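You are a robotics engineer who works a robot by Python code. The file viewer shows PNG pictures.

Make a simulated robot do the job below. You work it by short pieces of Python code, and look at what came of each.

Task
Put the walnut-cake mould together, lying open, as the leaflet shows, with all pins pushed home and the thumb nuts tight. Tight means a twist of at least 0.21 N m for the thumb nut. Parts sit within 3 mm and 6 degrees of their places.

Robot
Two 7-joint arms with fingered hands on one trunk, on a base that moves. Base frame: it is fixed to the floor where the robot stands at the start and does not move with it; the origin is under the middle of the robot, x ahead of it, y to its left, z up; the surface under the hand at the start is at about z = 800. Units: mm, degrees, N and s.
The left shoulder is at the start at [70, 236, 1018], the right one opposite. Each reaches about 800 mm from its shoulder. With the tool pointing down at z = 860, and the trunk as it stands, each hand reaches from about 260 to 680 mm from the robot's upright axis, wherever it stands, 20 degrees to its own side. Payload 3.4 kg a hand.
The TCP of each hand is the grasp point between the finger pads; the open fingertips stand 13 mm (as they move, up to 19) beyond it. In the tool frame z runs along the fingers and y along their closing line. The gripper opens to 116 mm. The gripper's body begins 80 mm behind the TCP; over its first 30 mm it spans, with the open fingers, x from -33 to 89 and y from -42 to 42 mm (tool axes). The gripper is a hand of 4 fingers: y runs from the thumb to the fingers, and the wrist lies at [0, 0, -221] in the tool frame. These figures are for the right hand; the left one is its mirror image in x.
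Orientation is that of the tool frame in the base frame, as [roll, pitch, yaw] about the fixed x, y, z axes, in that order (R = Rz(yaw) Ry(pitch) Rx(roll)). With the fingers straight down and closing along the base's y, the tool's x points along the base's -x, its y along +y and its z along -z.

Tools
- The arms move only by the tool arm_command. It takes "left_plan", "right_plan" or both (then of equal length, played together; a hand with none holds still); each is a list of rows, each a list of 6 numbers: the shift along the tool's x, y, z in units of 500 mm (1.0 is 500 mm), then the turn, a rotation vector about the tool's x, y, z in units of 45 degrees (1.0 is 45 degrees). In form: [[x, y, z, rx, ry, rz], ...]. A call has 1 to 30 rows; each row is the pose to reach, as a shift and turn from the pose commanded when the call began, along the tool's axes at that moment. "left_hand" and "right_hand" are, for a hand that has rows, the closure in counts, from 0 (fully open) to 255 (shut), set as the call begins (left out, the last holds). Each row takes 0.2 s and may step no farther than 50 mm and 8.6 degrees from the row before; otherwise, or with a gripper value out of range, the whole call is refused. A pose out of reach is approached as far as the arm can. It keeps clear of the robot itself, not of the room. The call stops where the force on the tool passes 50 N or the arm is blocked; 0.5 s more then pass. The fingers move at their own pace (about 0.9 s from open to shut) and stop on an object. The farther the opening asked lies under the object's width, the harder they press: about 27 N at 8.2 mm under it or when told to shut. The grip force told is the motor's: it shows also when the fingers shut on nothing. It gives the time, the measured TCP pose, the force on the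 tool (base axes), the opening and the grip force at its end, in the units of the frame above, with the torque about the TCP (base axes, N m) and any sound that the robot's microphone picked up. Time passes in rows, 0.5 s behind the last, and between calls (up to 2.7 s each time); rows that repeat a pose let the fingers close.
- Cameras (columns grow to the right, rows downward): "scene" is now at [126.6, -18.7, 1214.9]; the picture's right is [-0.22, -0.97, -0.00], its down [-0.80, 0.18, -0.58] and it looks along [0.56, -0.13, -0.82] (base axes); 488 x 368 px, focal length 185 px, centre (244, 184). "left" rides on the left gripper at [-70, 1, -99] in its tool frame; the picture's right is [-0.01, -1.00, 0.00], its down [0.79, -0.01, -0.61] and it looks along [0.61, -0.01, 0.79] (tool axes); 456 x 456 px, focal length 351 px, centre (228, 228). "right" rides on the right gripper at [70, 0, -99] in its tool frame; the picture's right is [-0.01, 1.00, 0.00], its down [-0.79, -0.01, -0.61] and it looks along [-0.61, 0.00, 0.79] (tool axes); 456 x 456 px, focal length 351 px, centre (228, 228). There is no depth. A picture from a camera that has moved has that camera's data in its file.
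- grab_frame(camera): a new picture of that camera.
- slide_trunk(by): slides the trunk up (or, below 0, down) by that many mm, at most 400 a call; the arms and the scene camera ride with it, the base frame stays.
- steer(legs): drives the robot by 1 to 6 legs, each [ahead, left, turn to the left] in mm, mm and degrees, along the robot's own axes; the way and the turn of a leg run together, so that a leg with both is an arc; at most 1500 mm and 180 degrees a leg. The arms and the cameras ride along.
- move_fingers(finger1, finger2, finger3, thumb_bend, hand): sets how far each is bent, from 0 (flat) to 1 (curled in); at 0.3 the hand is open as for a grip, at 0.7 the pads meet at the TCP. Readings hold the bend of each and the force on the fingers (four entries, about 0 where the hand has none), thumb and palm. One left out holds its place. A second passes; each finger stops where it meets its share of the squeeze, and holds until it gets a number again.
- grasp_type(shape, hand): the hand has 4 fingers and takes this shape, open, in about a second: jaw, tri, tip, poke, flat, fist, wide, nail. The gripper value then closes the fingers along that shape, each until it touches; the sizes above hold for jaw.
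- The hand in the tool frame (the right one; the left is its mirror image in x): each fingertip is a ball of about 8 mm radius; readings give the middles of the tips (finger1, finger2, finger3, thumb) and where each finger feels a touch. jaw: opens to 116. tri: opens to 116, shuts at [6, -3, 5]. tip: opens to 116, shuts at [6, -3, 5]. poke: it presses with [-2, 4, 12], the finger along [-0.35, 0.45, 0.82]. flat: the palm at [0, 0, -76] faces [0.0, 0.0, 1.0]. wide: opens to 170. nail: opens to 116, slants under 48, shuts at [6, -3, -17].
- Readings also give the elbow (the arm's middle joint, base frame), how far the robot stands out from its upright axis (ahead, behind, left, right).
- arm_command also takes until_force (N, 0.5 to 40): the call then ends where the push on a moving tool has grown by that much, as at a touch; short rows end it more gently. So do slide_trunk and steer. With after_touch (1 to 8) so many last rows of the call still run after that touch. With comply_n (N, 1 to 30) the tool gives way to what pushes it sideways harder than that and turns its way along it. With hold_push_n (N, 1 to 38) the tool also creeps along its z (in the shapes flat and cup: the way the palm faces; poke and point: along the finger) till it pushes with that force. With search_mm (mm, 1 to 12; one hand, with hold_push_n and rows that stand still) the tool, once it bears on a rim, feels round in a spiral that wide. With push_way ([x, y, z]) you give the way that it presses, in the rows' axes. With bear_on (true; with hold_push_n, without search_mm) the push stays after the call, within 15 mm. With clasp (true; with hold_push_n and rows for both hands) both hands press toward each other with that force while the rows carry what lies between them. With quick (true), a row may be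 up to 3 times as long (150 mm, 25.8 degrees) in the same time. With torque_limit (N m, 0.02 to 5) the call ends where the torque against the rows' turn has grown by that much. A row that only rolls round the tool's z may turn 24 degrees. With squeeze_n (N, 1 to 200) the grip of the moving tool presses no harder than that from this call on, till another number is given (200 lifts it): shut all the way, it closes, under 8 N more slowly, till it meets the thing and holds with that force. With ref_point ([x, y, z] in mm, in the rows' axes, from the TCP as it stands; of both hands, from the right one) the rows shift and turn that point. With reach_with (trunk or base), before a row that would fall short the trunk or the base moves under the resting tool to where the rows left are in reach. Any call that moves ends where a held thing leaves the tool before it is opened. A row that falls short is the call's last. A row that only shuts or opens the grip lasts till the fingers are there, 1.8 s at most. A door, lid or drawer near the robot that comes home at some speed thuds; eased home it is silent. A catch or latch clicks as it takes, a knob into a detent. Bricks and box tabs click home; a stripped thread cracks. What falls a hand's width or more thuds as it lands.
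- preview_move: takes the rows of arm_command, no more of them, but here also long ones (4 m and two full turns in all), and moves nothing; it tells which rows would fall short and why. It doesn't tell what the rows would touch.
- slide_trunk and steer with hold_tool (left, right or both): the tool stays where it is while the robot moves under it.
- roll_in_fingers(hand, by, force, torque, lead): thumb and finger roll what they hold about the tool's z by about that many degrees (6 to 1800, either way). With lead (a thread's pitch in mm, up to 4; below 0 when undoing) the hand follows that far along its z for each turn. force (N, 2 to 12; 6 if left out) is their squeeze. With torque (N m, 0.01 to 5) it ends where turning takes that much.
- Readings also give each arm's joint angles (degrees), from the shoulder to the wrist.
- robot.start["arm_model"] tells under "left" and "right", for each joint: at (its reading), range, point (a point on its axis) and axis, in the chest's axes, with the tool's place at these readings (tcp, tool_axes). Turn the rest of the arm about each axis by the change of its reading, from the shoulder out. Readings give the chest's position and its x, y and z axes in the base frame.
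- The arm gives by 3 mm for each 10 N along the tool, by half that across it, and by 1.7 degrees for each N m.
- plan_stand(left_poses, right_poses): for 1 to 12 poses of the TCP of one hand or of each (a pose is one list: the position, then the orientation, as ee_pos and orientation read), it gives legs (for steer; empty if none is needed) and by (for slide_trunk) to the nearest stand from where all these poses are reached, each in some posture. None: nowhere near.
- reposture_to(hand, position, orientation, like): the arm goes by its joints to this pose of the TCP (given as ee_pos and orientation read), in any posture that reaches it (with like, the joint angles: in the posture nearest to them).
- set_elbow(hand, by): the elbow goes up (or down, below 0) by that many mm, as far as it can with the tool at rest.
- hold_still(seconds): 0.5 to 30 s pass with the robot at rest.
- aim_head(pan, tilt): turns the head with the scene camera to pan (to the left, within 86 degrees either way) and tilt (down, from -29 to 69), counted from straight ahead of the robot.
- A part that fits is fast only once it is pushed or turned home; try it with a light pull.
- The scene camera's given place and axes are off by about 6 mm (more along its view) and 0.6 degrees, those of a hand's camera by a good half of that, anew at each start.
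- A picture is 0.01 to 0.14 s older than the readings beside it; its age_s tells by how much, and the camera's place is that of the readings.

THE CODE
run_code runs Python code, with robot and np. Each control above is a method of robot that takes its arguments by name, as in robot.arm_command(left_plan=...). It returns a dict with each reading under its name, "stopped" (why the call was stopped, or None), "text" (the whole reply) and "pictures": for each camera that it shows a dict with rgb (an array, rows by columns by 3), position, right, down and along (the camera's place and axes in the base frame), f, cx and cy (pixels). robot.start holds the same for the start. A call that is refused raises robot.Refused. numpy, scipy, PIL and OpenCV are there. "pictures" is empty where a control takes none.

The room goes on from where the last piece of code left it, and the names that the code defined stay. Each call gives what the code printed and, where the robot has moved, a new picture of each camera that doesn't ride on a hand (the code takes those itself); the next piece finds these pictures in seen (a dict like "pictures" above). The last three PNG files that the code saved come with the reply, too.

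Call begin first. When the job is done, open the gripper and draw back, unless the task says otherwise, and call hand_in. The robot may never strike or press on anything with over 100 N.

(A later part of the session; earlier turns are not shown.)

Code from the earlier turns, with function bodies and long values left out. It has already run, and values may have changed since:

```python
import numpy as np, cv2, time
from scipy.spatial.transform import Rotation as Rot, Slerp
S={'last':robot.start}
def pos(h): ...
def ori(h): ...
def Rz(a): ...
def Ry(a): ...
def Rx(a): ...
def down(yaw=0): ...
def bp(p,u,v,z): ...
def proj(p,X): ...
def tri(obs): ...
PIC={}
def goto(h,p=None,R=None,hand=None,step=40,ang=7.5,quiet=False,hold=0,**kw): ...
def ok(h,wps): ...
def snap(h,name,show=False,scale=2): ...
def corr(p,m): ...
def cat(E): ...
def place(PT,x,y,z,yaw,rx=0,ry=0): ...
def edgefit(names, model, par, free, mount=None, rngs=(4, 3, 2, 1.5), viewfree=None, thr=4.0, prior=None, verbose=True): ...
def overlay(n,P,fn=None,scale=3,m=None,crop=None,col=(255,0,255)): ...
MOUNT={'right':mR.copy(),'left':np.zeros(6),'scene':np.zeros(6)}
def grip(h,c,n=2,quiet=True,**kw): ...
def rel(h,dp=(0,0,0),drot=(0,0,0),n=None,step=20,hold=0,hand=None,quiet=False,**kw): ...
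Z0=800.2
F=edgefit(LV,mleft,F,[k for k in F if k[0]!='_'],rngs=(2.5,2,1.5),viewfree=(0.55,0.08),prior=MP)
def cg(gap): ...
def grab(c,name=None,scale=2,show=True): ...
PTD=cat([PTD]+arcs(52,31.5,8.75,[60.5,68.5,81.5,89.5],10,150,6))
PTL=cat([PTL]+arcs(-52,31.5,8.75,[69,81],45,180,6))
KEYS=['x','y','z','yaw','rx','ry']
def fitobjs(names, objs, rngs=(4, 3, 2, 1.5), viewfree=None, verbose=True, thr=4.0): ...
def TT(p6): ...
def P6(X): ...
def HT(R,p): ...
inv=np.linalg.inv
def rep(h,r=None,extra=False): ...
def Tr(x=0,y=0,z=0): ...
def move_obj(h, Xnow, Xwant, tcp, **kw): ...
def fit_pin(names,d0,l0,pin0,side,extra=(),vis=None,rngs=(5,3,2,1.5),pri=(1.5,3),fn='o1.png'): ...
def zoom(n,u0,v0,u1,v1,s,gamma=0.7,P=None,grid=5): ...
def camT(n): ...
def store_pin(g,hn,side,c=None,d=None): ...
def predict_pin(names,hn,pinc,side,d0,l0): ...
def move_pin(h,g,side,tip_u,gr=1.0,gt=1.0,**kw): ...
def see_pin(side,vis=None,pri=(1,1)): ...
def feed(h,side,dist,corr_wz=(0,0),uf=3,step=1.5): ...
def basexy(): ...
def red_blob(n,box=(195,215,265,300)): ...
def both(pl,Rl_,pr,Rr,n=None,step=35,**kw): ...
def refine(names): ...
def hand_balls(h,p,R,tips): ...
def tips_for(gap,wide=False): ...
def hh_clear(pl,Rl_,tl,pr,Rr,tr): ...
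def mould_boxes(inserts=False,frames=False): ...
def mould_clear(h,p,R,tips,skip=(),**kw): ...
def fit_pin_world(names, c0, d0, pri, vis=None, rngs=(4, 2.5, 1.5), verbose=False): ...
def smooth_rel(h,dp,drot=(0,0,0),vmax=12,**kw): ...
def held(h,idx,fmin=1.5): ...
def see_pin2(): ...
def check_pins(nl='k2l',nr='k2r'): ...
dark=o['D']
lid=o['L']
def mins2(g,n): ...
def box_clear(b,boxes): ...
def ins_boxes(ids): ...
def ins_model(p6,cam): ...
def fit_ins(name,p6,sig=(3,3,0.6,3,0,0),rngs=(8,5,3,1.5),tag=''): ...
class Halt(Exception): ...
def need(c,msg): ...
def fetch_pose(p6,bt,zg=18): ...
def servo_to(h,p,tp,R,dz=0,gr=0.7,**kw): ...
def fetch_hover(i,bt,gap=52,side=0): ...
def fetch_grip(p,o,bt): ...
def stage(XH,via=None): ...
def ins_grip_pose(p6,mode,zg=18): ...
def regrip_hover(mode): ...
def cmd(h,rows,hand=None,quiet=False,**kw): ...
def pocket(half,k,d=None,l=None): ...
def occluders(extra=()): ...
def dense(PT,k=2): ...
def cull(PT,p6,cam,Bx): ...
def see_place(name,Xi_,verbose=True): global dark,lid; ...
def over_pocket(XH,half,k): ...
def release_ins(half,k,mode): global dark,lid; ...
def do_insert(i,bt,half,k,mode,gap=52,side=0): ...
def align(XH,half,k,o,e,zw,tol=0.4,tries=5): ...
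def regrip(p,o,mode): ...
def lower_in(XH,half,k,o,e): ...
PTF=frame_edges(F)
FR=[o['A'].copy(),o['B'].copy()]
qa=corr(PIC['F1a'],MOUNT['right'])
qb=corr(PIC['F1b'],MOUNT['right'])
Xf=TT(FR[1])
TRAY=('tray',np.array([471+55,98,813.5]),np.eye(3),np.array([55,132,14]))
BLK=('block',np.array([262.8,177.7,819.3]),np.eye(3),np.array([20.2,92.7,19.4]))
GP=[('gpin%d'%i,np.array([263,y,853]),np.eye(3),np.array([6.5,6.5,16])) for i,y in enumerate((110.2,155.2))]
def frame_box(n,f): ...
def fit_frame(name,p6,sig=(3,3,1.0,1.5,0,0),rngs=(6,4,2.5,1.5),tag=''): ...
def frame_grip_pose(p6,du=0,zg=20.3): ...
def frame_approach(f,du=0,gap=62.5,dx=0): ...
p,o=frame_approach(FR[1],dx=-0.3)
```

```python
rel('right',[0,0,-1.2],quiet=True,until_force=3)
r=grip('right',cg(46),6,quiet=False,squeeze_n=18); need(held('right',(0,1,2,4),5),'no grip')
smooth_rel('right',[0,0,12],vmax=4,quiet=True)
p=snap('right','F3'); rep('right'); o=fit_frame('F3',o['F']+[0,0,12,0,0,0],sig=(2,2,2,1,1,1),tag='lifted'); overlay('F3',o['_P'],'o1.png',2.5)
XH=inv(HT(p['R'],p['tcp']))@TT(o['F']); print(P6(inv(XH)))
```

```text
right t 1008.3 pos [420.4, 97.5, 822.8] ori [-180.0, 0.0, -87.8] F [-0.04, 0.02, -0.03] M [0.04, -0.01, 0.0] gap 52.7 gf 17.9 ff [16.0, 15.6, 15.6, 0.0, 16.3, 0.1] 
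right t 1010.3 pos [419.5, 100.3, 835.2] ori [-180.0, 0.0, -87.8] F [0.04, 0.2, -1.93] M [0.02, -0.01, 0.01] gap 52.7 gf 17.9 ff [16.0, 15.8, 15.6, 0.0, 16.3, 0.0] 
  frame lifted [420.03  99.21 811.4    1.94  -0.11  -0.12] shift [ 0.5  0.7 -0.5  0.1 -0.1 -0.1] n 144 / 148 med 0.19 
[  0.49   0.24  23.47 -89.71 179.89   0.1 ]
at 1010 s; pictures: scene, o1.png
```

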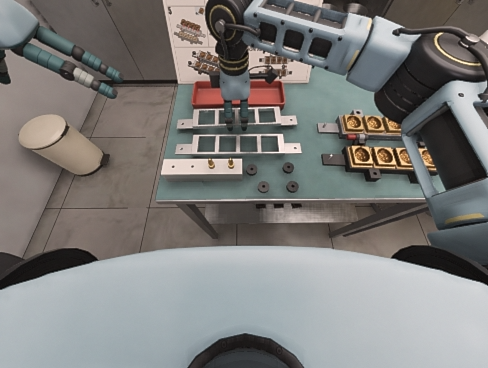

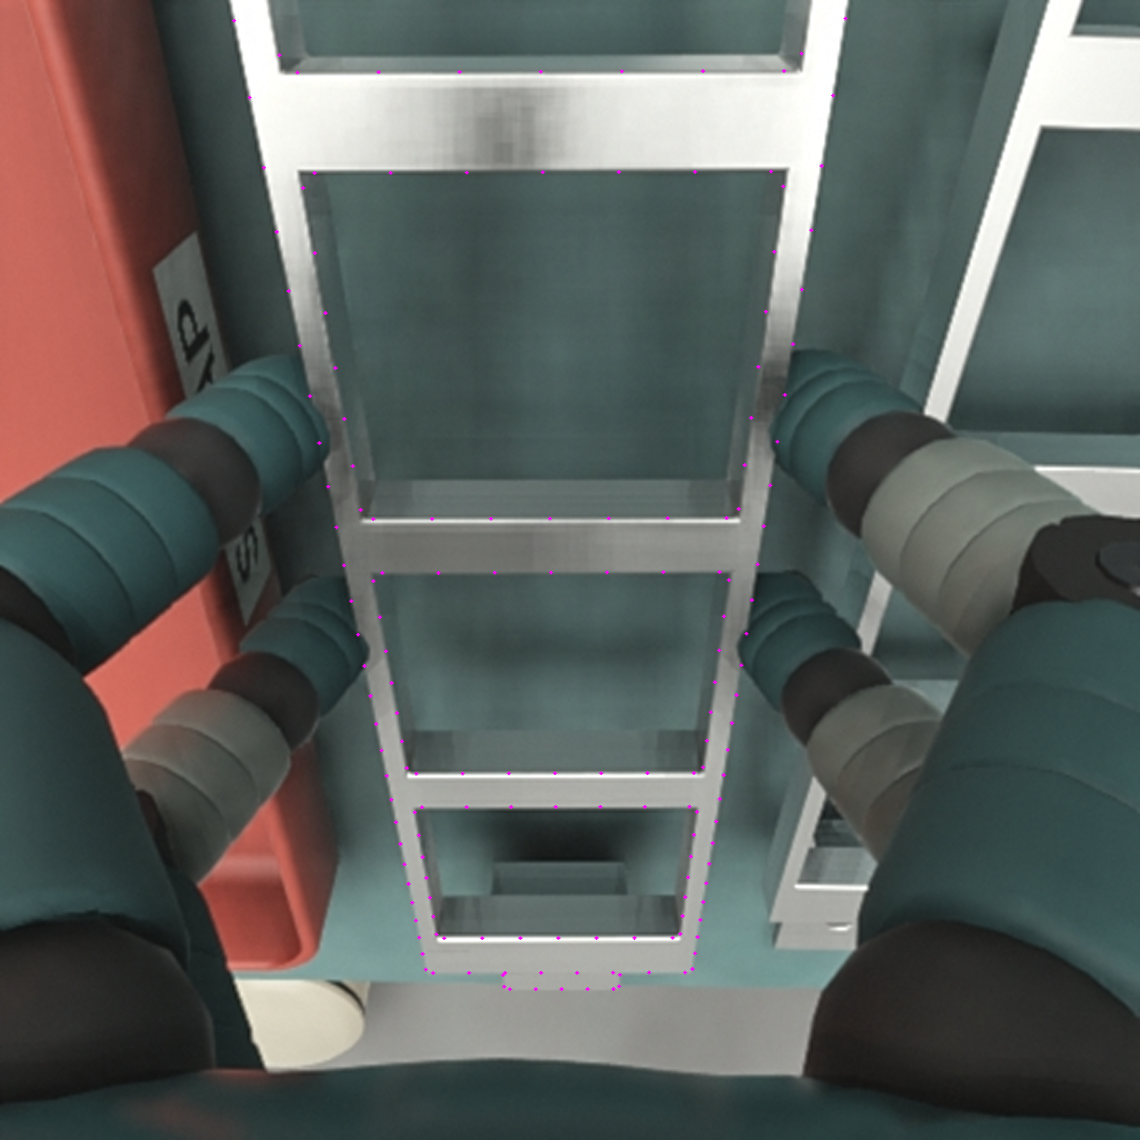

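```python
smooth_rel('right',[0,0,58],vmax=12,quiet=True)
Xw=TT(lid)@Tr(0,0,55)@inv(XH)
Xa=Xw.copy(); Xa[2,3]+=15
print(ok('right',[(Xa[:3,3],Xa[:3,:3]),(Xw[:3,3]-[0,0,48],Xw[:3,:3])]))
smooth_rel('right',Xa[:3,3]-pos('right'),Rot.from_matrix(Xa[:3,:3]@ori('right').T).as_rotvec(degrees=True),vmax=22,quiet=True)
need(held('right',(0,1,2,4),5),'lost')
smooth_rel('right',[0,0,-22],vmax=8,quiet=True)
p=snap('right','F4',show=True); rep('right')
for P_,R_ in (((390,-70,900),down(90)),((360,-60,890),down(70)),((340,-50,880),Rx(-15)@down(60))):
    print(ok('left',[(np.array([340,200,960]),down(45)),(np.array(P_),R_)]), hh_clear(np.array(P_),R_,tips_for(0,True),pos('right'),ori('right'),S['last']['right_fingertips']))
print(S['last']['left_joint angles'],S['last']['right_elbow'])
```

```text
every row is in reach
right t 1021.1 pos [395.3, -294.3, 873.4] ori [179.9, 0.0, -93.0] F [-0.13, 0.16, -1.98] M [0.02, 0.0, 0.0] gap 52.7 gf 18.0 ff [15.8, 15.7, 15.6, 0.0, 16.0, 0.0] 
every row is in reach 128.41512902046145
every row is in reach 141.39297515319998
every row is in reach 150.8943134938578
[134.8, 69.5, -104.8, 112.6, -64.9, 109.0, -44.7] [116.9, -404.8, 1040.3]
at 1021 s; pictures: scene, F4.png
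```

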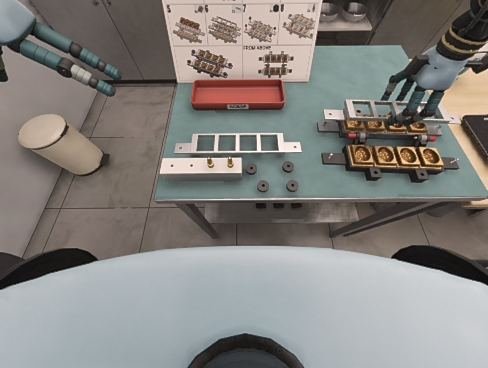

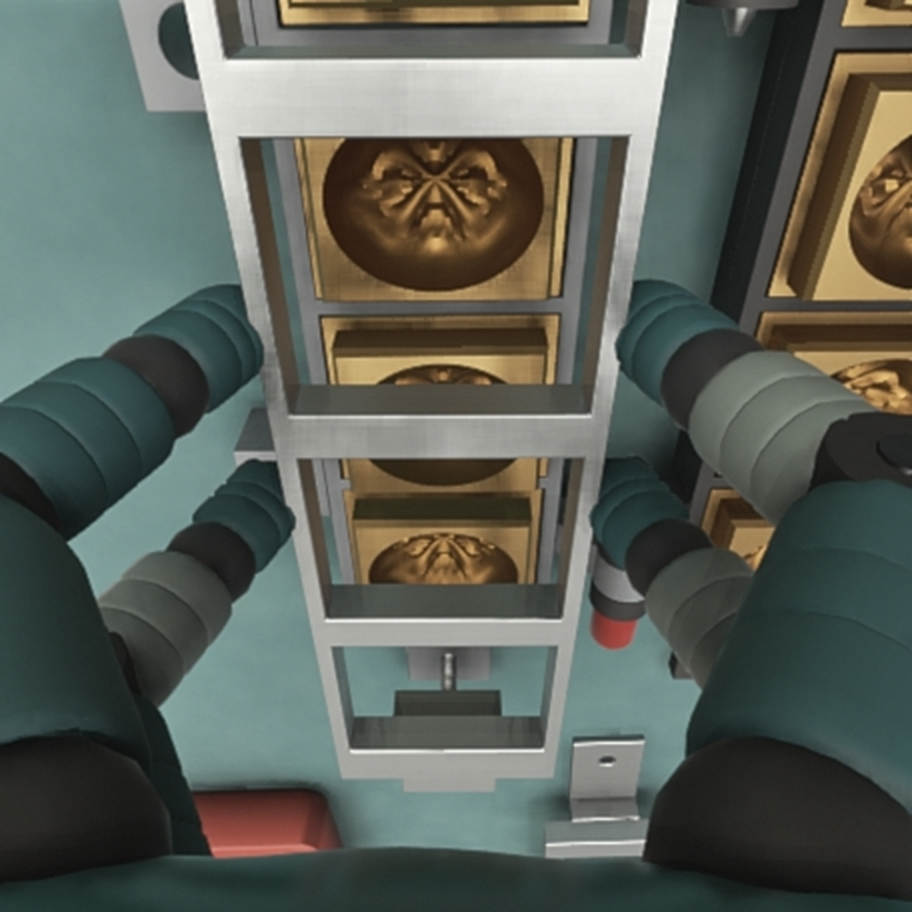

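```python
P_,R_=np.array([392,-85,885.]),down(80)
t=ok('left',[(np.array([340,200,960]),down(45)),(P_+[0,0,40],R_),(P_,R_)]); print(t, hh_clear(P_,R_,tips_for(0,True),pos('right'),ori('right'),S['last']['right_fingertips']))
if t.startswith('every'):
    goto('left',[340,200,960],down(45),quiet=True); goto('left',P_+[0,0,40],R_,quiet=True); goto('left',P_,R_,step=15,until_force=4)
p=snap('right','F4'); pl=grab('left','F4l',show=True)
```

```text
left hand would fall short: row 9, 10 (row 9: the arm would meet the robot's body; short by 24.0 mm and 3.0 degrees; the last pose is in reach with the trunk moved by 50.0 mm; with reach_with the robot looks for a place from which the rows are in reach) 113.6675697318519
at 1022 s; pictures: scene, F4l.png
```

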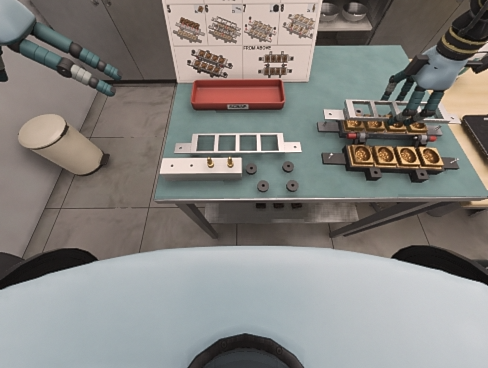

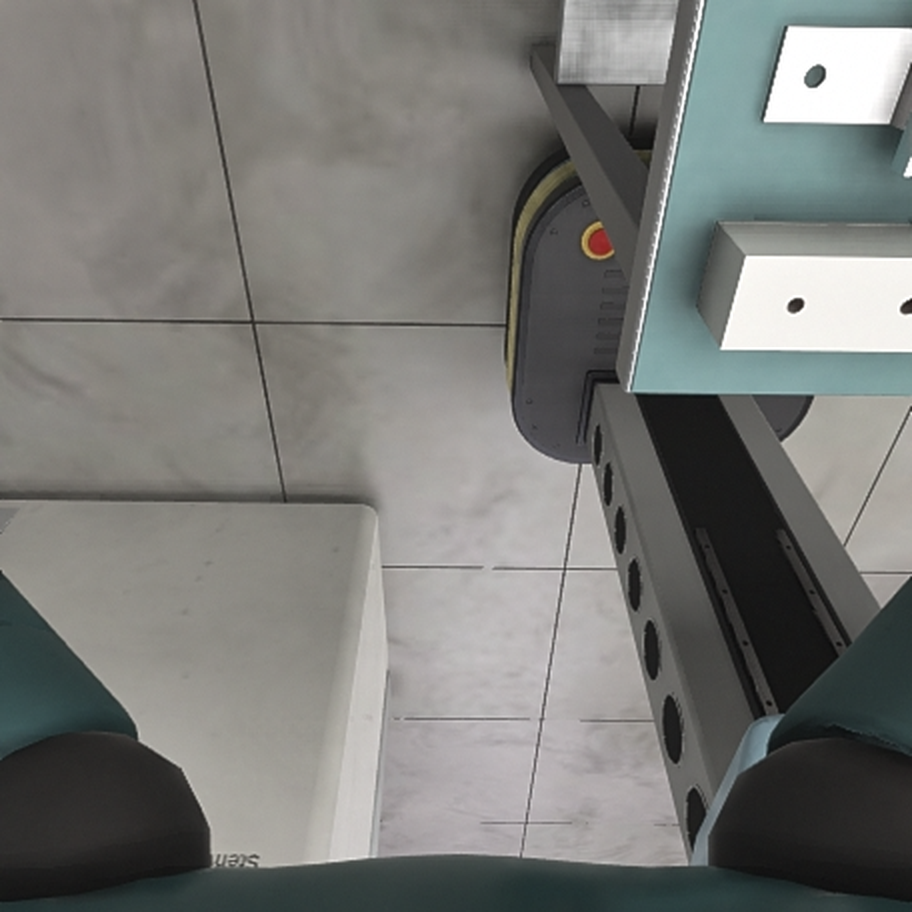

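```python
P_,R_=np.array([390,-62,885.]),down(80)
t=ok('left',[(np.array([340,200,960]),down(45)),(P_+[0,0,30],R_),(P_,R_)]); print(t)
if not t.startswith('every'):
    P_,R_=np.array([390,-70,900.]),down(90); t=ok('left',[(np.array([340,200,960]),down(45)),(P_,R_)]); print(t)
if t.startswith('every'):
    goto('left',[340,200,960],down(45),quiet=True); goto('left',P_+[0,30,30],R_,quiet=True); goto('left',P_,R_,step=15,until_force=4)
p=snap('right','F4'); pl=grab('left','F4l',show=True)
```

```text
every row is in reach
left t 1028.0 pos [389.9, -62.2, 886.4] ori [-179.8, -0.2, -100.5] F [-0.9, 0.4, 0.4] M [-0.01, -0.01, 0.01] gap 169.7 gf 0.0 ff [0.0, 0.0, 0.0, 0.0, 0.1, 0.0]
at 1029 s; pictures: scene, F4l.png
```

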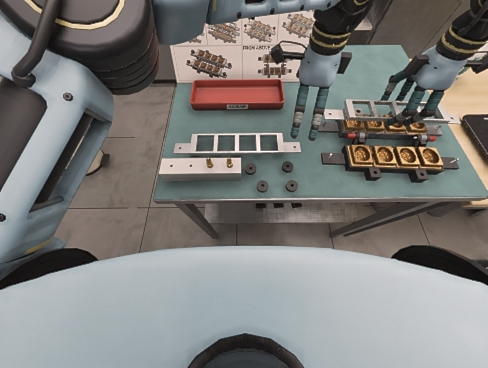

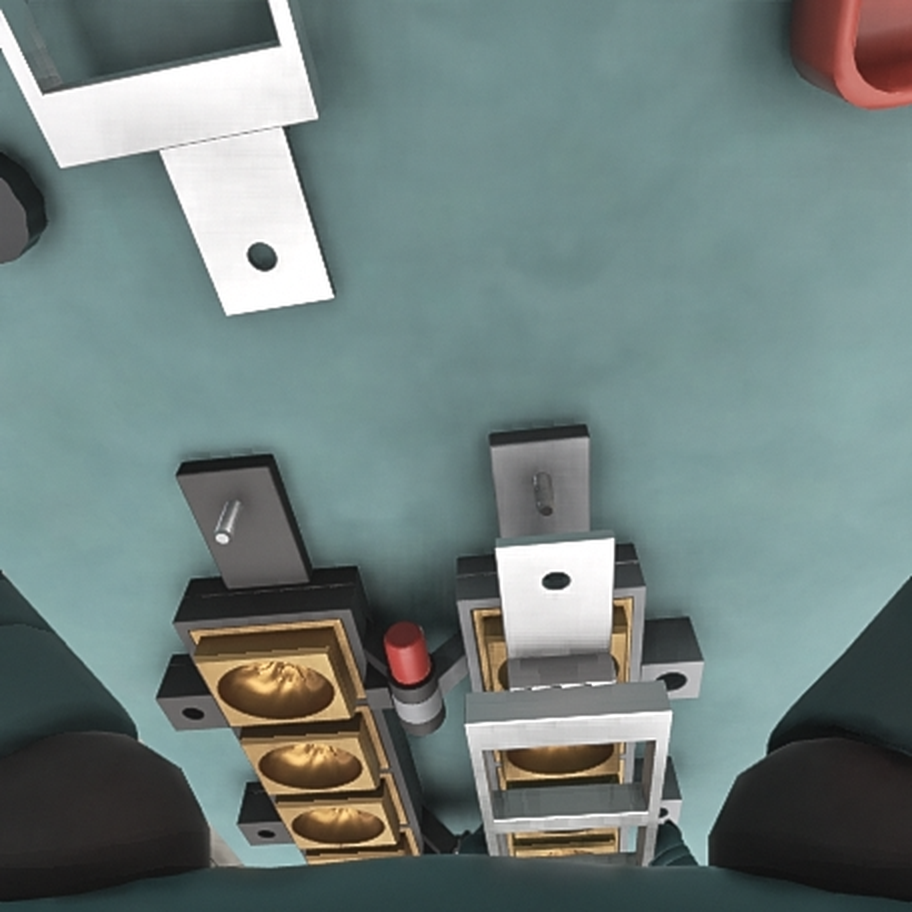

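```python
FRP=[]  # halves that carry a frame
def fr_boxes(X,m=0.0):
    R=X[:3,:3]; c=lambda x,y,z:(X@[x,y,z,1])[:3]; B=[]
    for s in (-1,1):
        B+=[(c(s*27.7,0,18),R,(1.9+m,117.8+m,5+m)),(c(0,s*110.55,18),R,(29.6+m,7.25+m,5+m)),(c(0,s*54,18),R,(29.6+m,4.7+m,5+m)),
            (c(0,s*141,1),R,(15.8+m,26+m,1+m)),(c(0,s*116,8),R,(15.8+m,1.8+m,7+m))]
    B+=[(c(0,0,18),R,(29.6+m,4.7+m,5+m))]
    return B
def body_boxes():
    B=[]
    for h in (dark,lid):
        X=TT(h); B+=[((X@[0,0,9.5,1])[:3],X[:3,:3],(32.3,110.3,9.8))]
    return B
def half_T(half): return TT(dark if half=='D' else lid)
ZF=7.4
def see2(names,Xf,verbose=False,sigF=(1.5,1.5,1,0.7,0.4,0.4),rngs=(5,3,2,1.5)):
    f6=P6(Xf); mods={}; rel6=P6(inv(TT(dark))@TT(lid))
    for n in names:
        p=PIC[n]; cam=corr(p,MOUNT[p['cam']])['position']
        Bm=occluders()+body_boxes()+fr_boxes(Xf,1.2)
        for hf in FRP: Bm+=fr_boxes(half_T(hf)@Tr(0,0,ZF),0.8)
        E=[cull(PTD,dark,cam,Bm),place(cull(PTL,lid,cam,Bm),*rel6)]
        for hf in FRP:
            Xo=half_T(hf)@Tr(0,0,ZF); E.append(place(cull(PTF,P6(Xo),cam,fr_boxes(Xo,-0.3)+fr_boxes(Xf,1.2)+occluders()[-4:]),*P6(inv(TT(dark))@Xo)))
        mods[n]=(cat(E),cull(PTF,f6,cam,fr_boxes(Xf,-0.3)))
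    par={};free=[];pri={}
    for t,p0,sg in (('M',dark,[1.5,1.5,0.5,0.5,0.1,0.1]),('F',f6,sigF)):
        for k,v,s in zip(KEYS,p0,sg): par[t+k]=float(v); free.append(t+k); pri[t+k]=(float(v),s)
    def model(g,n): return cat([place(mods[n][0],*[g['M'+k] for k in KEYS]),place(mods[n][1],*[g['F'+k] for k in KEYS])])
    g=edgefit(names,model,par,free,rngs=rngs,viewfree=(0.6,0.08) if len(names)>1 else None,prior=pri,verbose=False)
    o={t:np.array([g[t+k] for k in KEYS]) for t in 'MF'}; o['D']=o['M']; o['L']=P6(TT(o['M'])@TT(rel6))
    o['_n']=g['_n']; o['_med']=g['_med']; o['_views']=g['_views']; o['_P']={n:model(g,n)[0] for n in names}; o['names']=list(names)
    return o
def ov2(o,n,fn,scale=2.5,crop=None):
    m=MOUNT[PIC[n]['cam']]+(o['_views'][o['names'].index(n)] if len(o['_views']) else 0)
    return overlay(n,o['_P'][n],fn,scale,m=m,crop=crop)
def frame_err(o,half):
    X=inv(TT(o[half]))@TT(o['F']); e=P6(X); ends=np.array([(X@[0,s*152,0,1])[:3]-[0,s*152,0] for s in (1,-1)])
    return e,ends
def look_frame(XH,half,tag=''):
    p=snap('right','F4'); grab('left','F4l',show=False); Xf=HT(p['R'],p['tcp'])@XH
    o=see2(['F4','F4l'],Xf); e,ends=frame_err(o,half)
    print(' ',tag,'e',e,'ends',ends.round(1).tolist(),'n',o['_n'],'med %.2f'%o['_med'],'mould',o['M'][:4],'F',S['last']['right_mean force'])
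    return p,o,e
p,o,e=look_frame(XH,'L'); ov2(o,'F4','o1.png'); ov2(o,'F4l','o2.png'); print(o['_views'])
for n in ('F4','F4l'):
    o1=see2([n],TT(o['F'])); print(n,frame_err(o1,'L'),o1['_n'])
```

```text
e [-0.87 -0.48 48.24 -0.27  0.13  0.11] ends [[-0.1, -0.5, 48.6], [-1.6, -0.5, 47.9]] n 657 med 0.25 mould [ 292.17 -288.67  800.02   -3.17] F [-0.24, -0.33, -1.98]
[[-0.42 -0.25 -0.23  0.05 -0.03  0.08]
 [-0.53 -0.07 -0.56  0.02  0.02 -0.02]]
F4 (array([-0.99, -0.48, 48.31, -0.27,  0.13, -0.04]), array([[-0.29, -0.48, 48.65],
       [-1.7 , -0.48, 47.97]])) 307
F4l (array([-0.6 , -0.26, 48.57, -0.2 ,  0.05,  0.09]), array([[-0.07, -0.27, 48.71],
       [-1.13, -0.26, 48.42]])) 360
at 1029 s; pictures: scene, o1.png, o2.png
```

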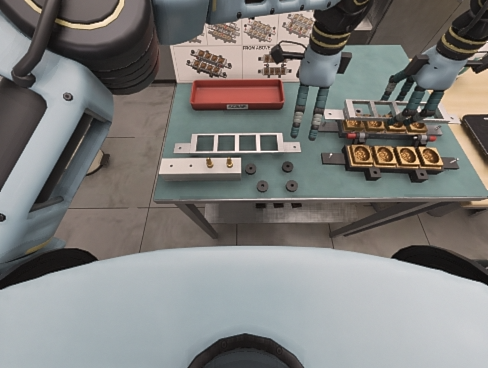

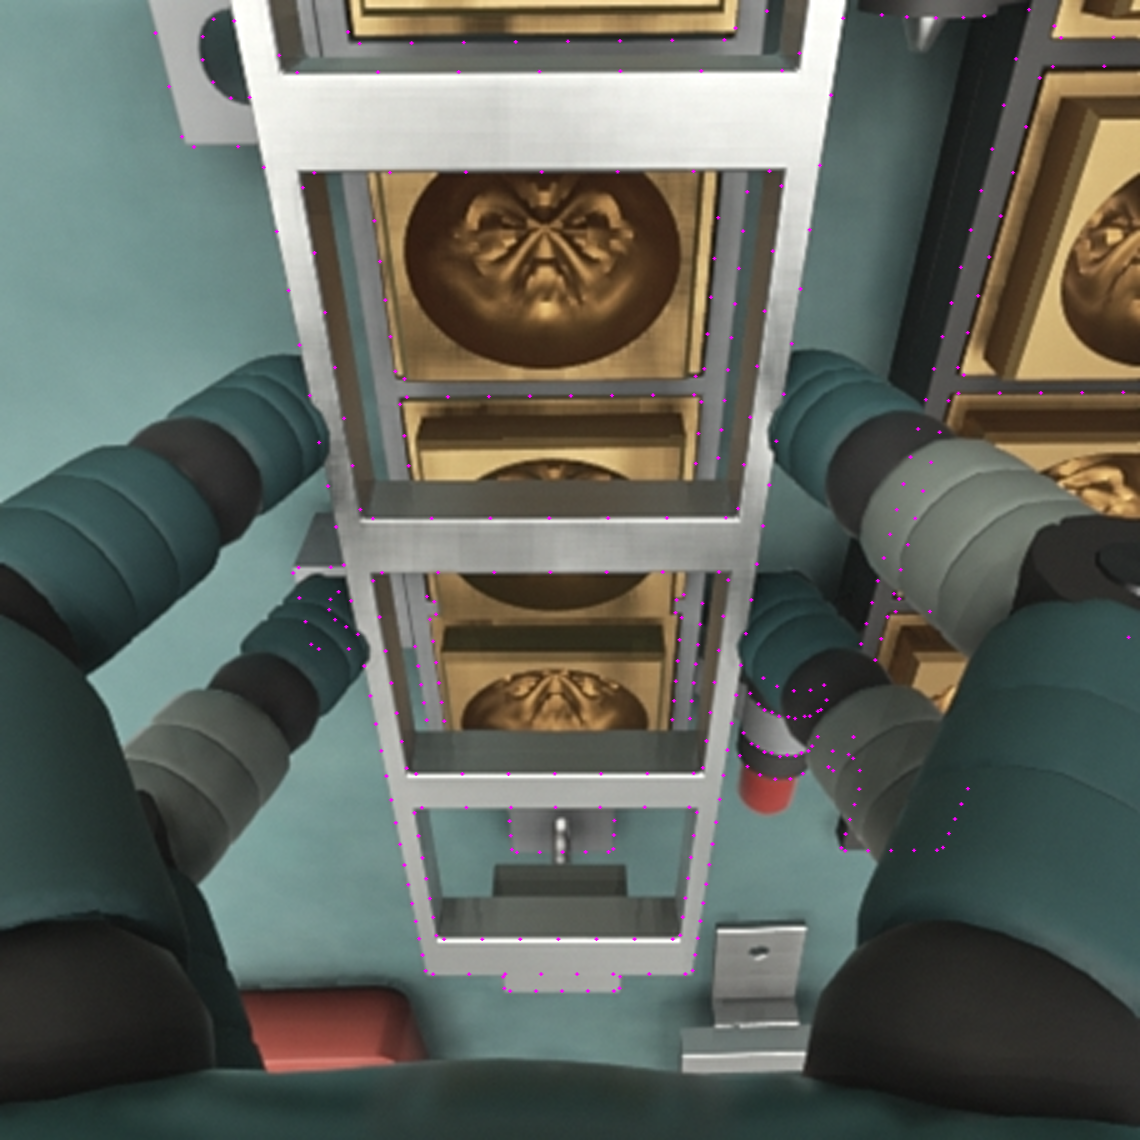

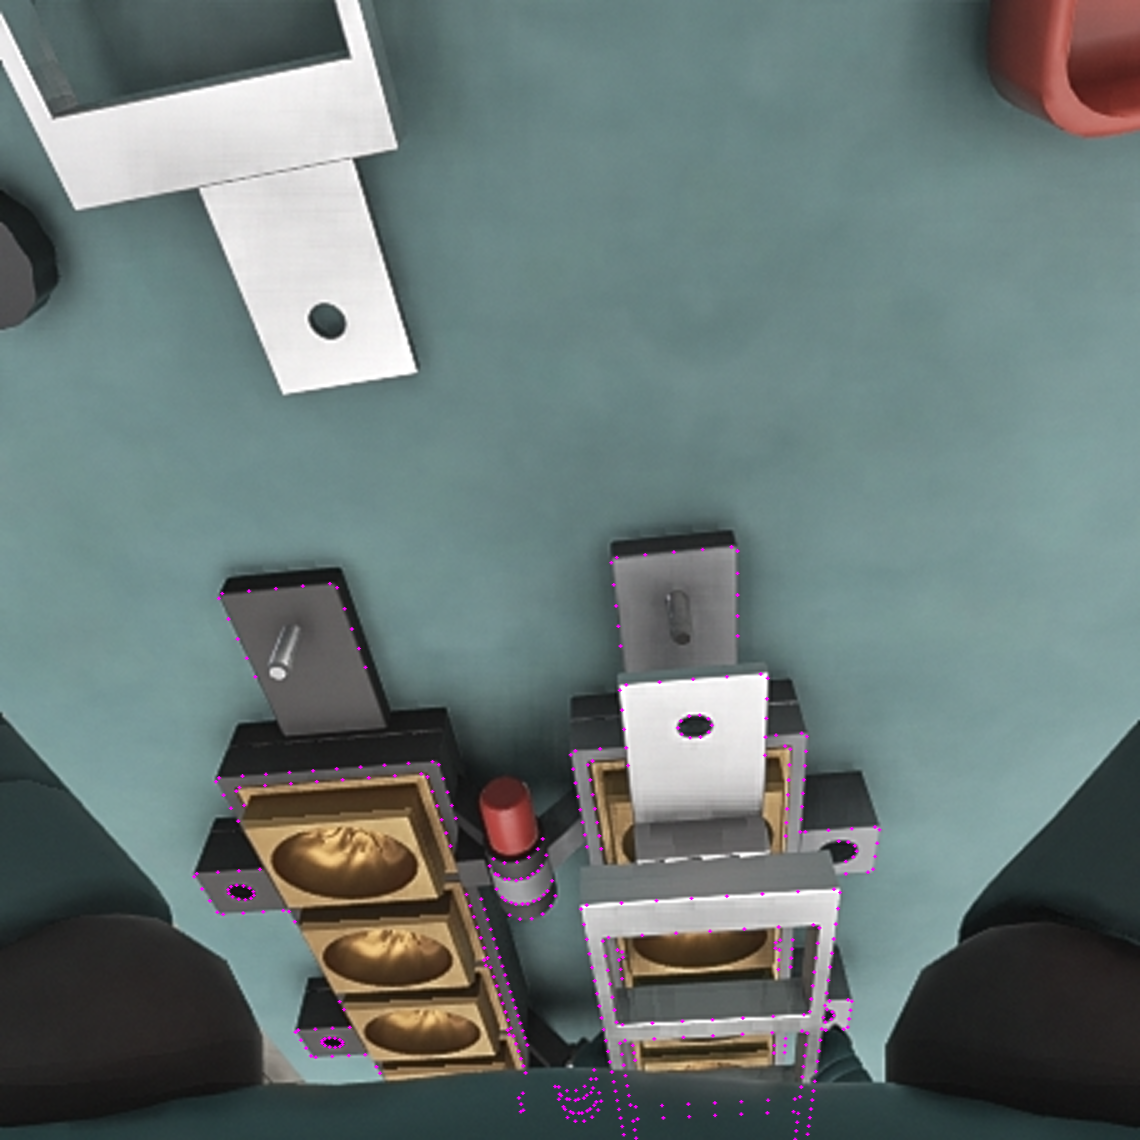

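```python
def align_frame(XH,half,o,e,zw,tol=0.6,tries=6):
    for it in range(tries):
        kk=0.2 if it==0 else 0.45
        w=np.array([e[0]*kk,e[1]*kk,zw if abs(e[2]-zw)>1.2 else e[2],e[3]*0.3 if abs(e[3])>0.12 else e[3],e[4]*0.3 if abs(e[4])>0.3 else e[4],e[5]*0.4 if abs(e[5])>0.7 else e[5]])
        r=move_obj('right',TT(o['F']),TT(o[half])@TT(w),pos('right'),step=5,quiet=True,until_force=2.5); need(not r['stopped'],'touch while aligning')
        p,o,e=look_frame(XH,half,'aligned'); _,ends=frame_err(o,half)
        if np.linalg.norm(ends[:,:2],axis=1).max()<tol: break
    return o,e
o,e=align_frame(XH,'L',o,e,26.5)
ov2(o,'F4l','o2.png',6,crop=(200,180,360,380))
```

```text
aligned e [-0.24 -0.99 26.45 -0.21  0.05  0.04] ends [[0.3, -1.0, 26.6], [-0.8, -1.0, 26.3]] n 589 med 0.22 mould [ 292.15 -288.62  800.05   -3.21] F [-0.03, 0.18, -1.73]
  aligned e [-0.2  -0.9  26.88  0.3   0.1   0.16] ends [[-1.0, -0.9, 27.1], [0.6, -0.9, 26.6]] n 595 med 0.23 mould [ 292.41 -288.64  799.97   -3.22] F [-0.13, 0.07, -1.79]
  aligned e [-0.14  0.01 27.27  0.29  0.07  0.19] ends [[-0.9, 0.0, 27.4], [0.6, 0.0, 27.1]] n 595 med 0.22 mould [ 292.92 -289.25  800.07   -3.18] F [0.19, 0.08, -1.96]
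  aligned e [-0.17  0.2  26.69 -0.19  0.2   0.22] ends [[0.3, 0.2, 27.2], [-0.7, 0.2, 26.2]] n 598 med 0.24 mould [ 292.32 -288.66  800.     -3.26] F [0.61, -0.29, -1.84]
  aligned e [-0.17  0.16 26.71 -0.19  0.19  0.2 ] ends [[0.3, 0.2, 27.2], [-0.7, 0.2, 26.2]] n 598 med 0.25 mould [ 292.32 -288.68  799.99   -3.26] F [-0.08, 0.23, -1.86]
  aligned e [-0.18  0.17 26.71 -0.19  0.2   0.21] ends [[0.3, 0.2, 27.2], [-0.7, 0.2, 26.2]] n 597 med 0.24 mould [ 292.35 -288.68  800.     -3.26] F [0.24, -0.29, -1.57]
at 1037 s; pictures: scene, o2.png
```

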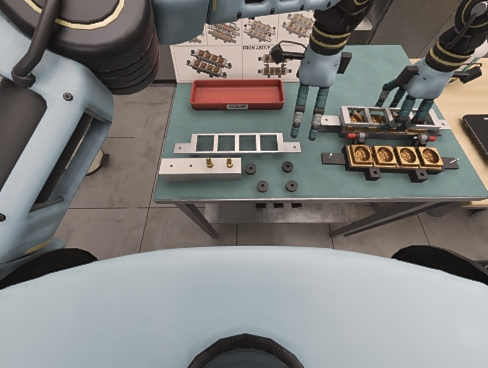

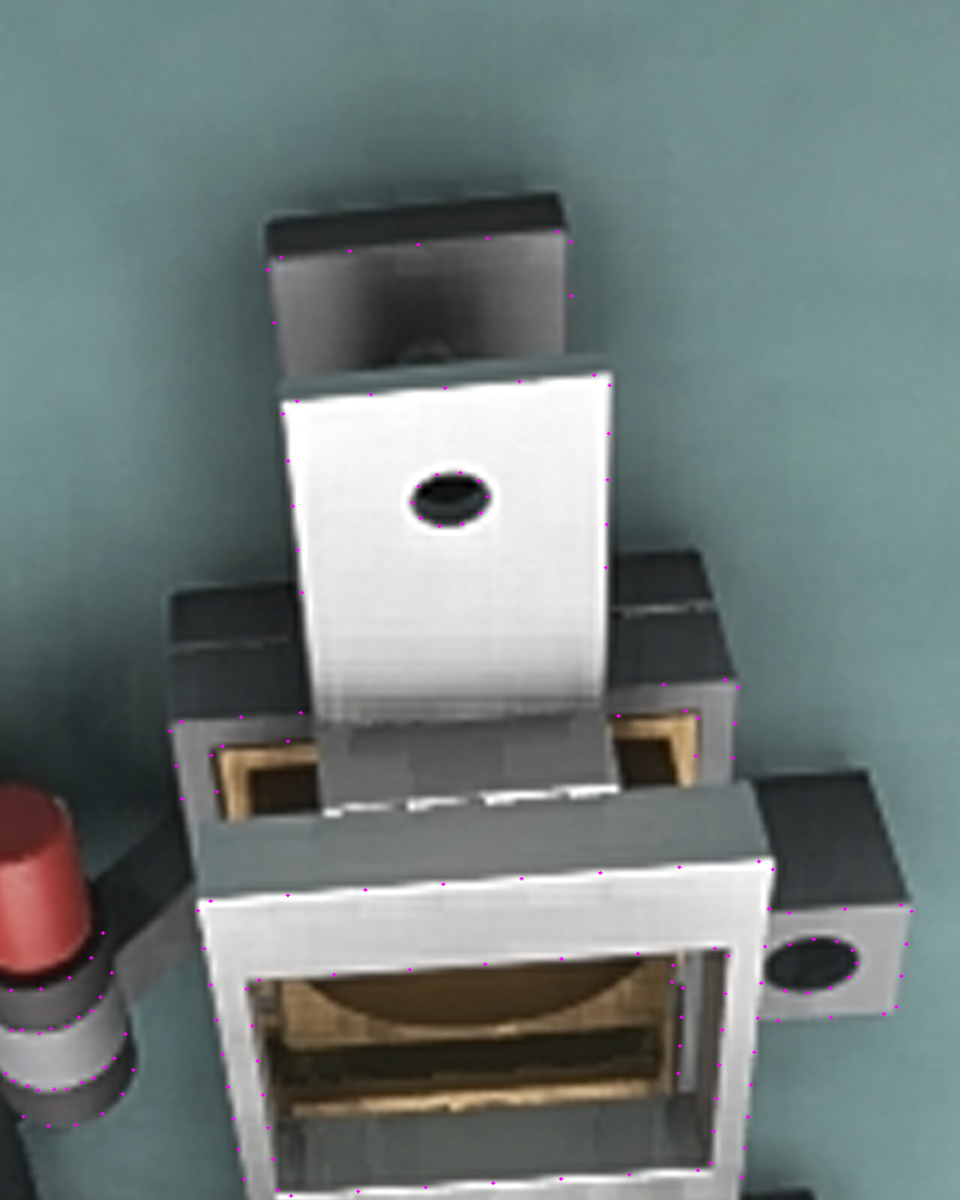

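```python
r=rel('right',[0,0,-9],n=9,until_force=3,quiet=True); p,o,e=look_frame(XH,'L','lowered '+str(bool(r['stopped'])))
if not r['stopped']:
    r=rel('right',Rz(dark[3])@[-0.5*e[0],-0.5*e[1],0]+[0,0,-12],n=12,until_force=3,quiet=True); p,o,e=look_frame(XH,'L','lowered '+str(bool(r['stopped'])))
rep('right'); ov2(o,'F4','o1.png'); ov2(o,'F4l','o2.png',6,crop=(200,180,360,380))
```

```text
lowered False e [ 0.31  0.33 17.33 -0.16  0.13  0.21] ends [[0.7, 0.3, 17.7], [-0.1, 0.3, 17.0]] n 565 med 0.21 mould [ 292.7  -288.53  800.22   -3.25] F [0.06, 0.11, -1.81]
  lowered True e [-0.15  0.31  8.63 -0.17  0.07  0.17] ends [[0.3, 0.3, 8.8], [-0.6, 0.3, 8.4]] n 578 med 0.20 mould [ 292.55 -288.2   799.93   -3.22] F [0.27, -0.51, -0.11]
right t 1043.2 pos [397.2, -291.9, 832.8] ori [179.8, 0.2, -93.2] F [0.27, -0.51, -0.11] M [0.01, -0.05, 0.03] gap 52.6 gf 17.5 ff [16.4, 16.1, 16.8, 0.1, 16.4, 0.0]
at 1043 s; pictures: scene, o1.png, o2.png
```

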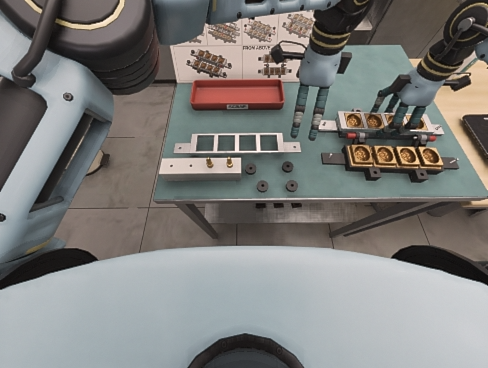

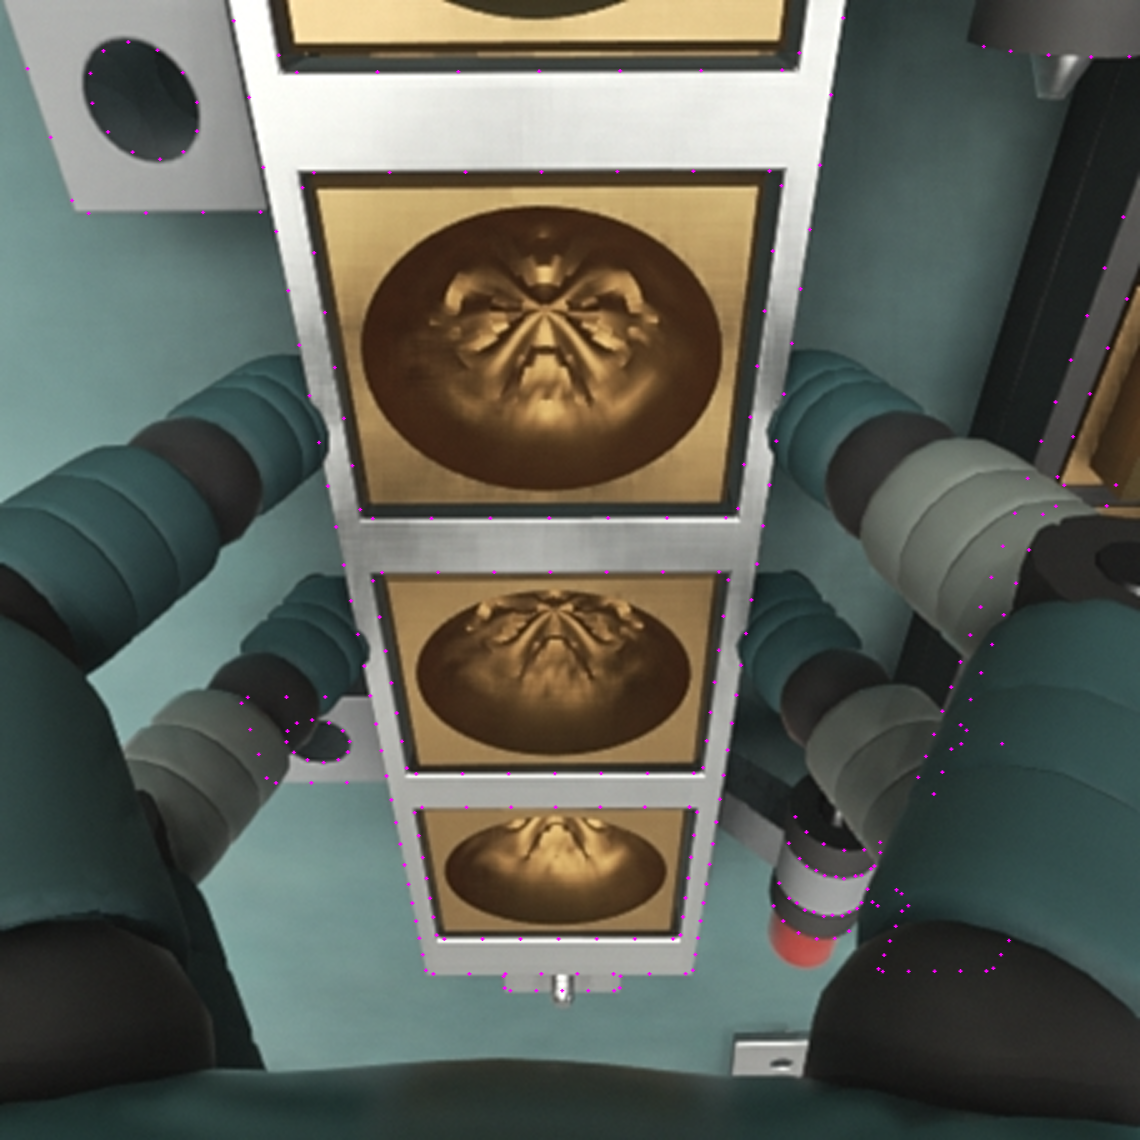

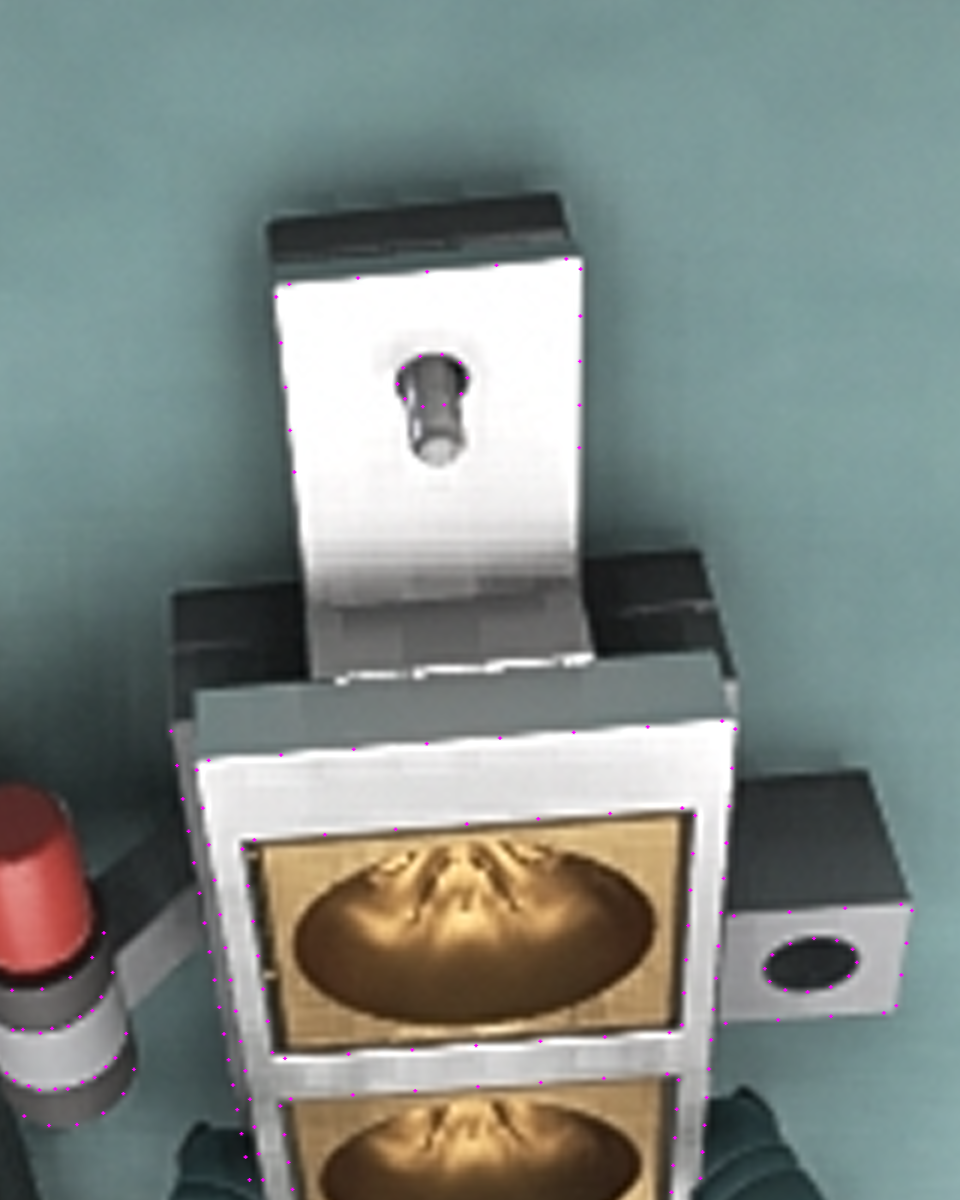

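```python
grip('right',cg(66),4); rel('right',[0,0,30],step=8,quiet=True); grip('right',cg(80),3)
p=snap('right','F4'); grab('left','F4l',show=False)
o=see2(['F4','F4l'],TT(lid)@Tr(0,0,8)); e,ends=frame_err(o,'L'); print(e,ends,o['_n'],o['_med'],o['M'])
ov2(o,'F4','o1.png',2); overlay('F4l',None,'o2.png',6,crop=(200,180,360,380))
```

```text
[ 0.01  0.28  8.02 -0.25 -0.11 -0.09] [[ 0.68  0.28  7.74]
 [-0.65  0.28  8.3 ]] 677 0.18566465750421757 [ 292.59 -288.68  800.18   -3.24    0.03    0.  ]
at 1048 s; pictures: scene, o1.png, o2.png
```

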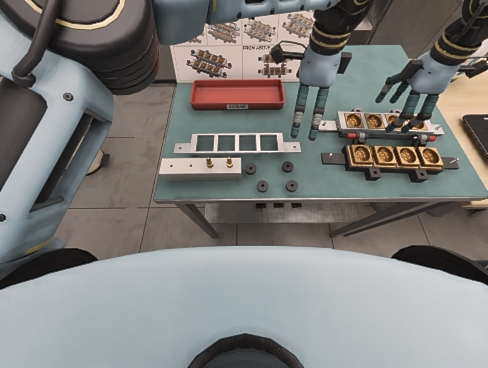

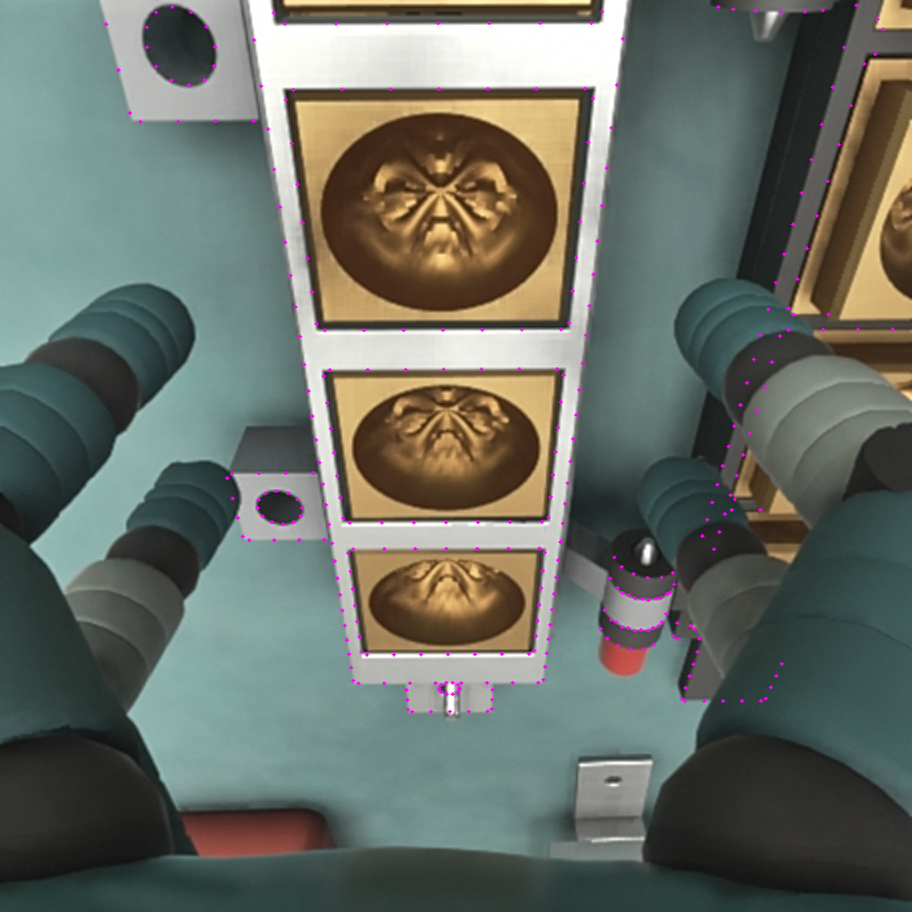

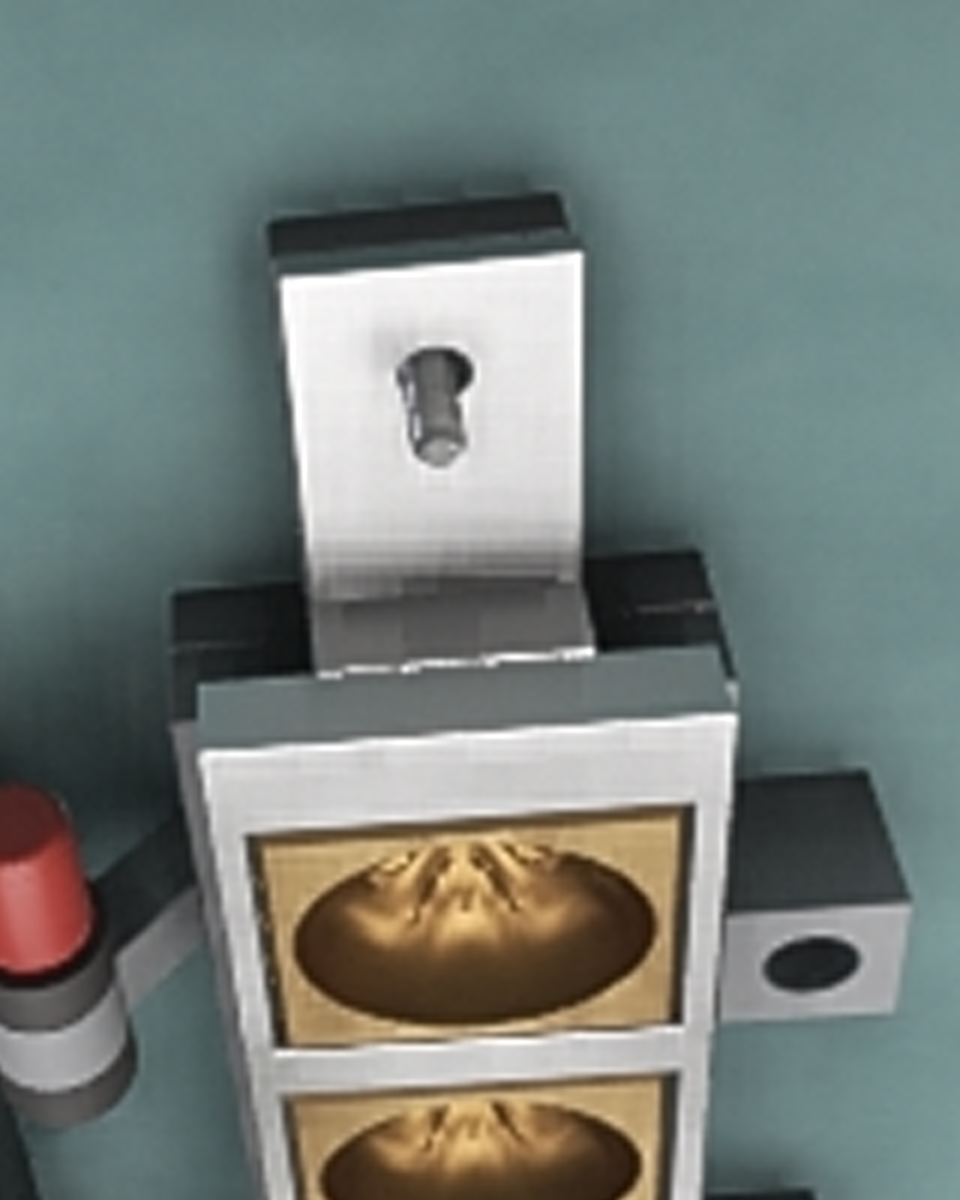

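```python
FRP.append('L'); ZF=8.0
LP=(pos('left').copy(),ori('left').copy())
goto('left',[380,-20,930],down(80),quiet=True); goto('left',[340,200,980],down(45),quiet=True); goto('left',[313,382,1000],down(0),quiet=True)
rel('right',[0,0,40],quiet=True)
f=FR[0]; tp,R=frame_grip_pose(f,-43)
NUT=[np.array([F['n%dx'%i],F['n%dy'%i],Z0,0,0,0]) for i in range(4)]
NB=[('nut%d'%i,n[:3]+[0,0,6],np.eye(3),np.array([13.7,13.7,6.2])) for i,n in enumerate(NUT)]
print(box_clear(hand_balls('right',tp,R,tips_for(65)),[BLK]+GP+NB))
print(ok('right',[(tp+[0,0,75],R),(tp,R)]))
goto('right',tp+[0,0,75],R,hand=cg(65),quiet=True)
p=snap('right','F2'); o=fit_frame('F2',f,tag='high'); need(o['good'],'bad')
p,o=frame_approach(f,du=-43,gap=65)
```

```text
{'block': 5.0, 'nut0': 8.5}
every row is in reach
  frame high [338.99  95.97 799.83   0.09   0.     0.  ] shift [ 0.6  0.2 -0.4 -0.   0.   0. ] n 196 / 200 med 0.18 
  frame hover [339.33  95.43 800.68   0.05   0.     0.  ] shift [ 0.9 -0.4  0.5 -0.1  0.   0. ] n 186 / 195 med 0.22 
   e [-0.08  1.17 -1.46]
  frame down [338.45  95.18 800.26   0.16   0.     0.  ] shift [ 0.  -0.6  0.1  0.   0.   0. ] n 174 / 174 med 0.21 
   e [-0.18  0.06  0.25] None
right t 1063.2 pos [338.6, 52.6, 825.6] ori [-180.0, -0.1, -90.0] F [0.28, 0.23, 0.22] M [0.0, 0.02, 0.0] gap 64.4 gf 0.0 ff [0.1, 0.0, 0.0, 0.0, 0.0, 0.1]
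at 1063 s; pictures: scene, o1.png
```

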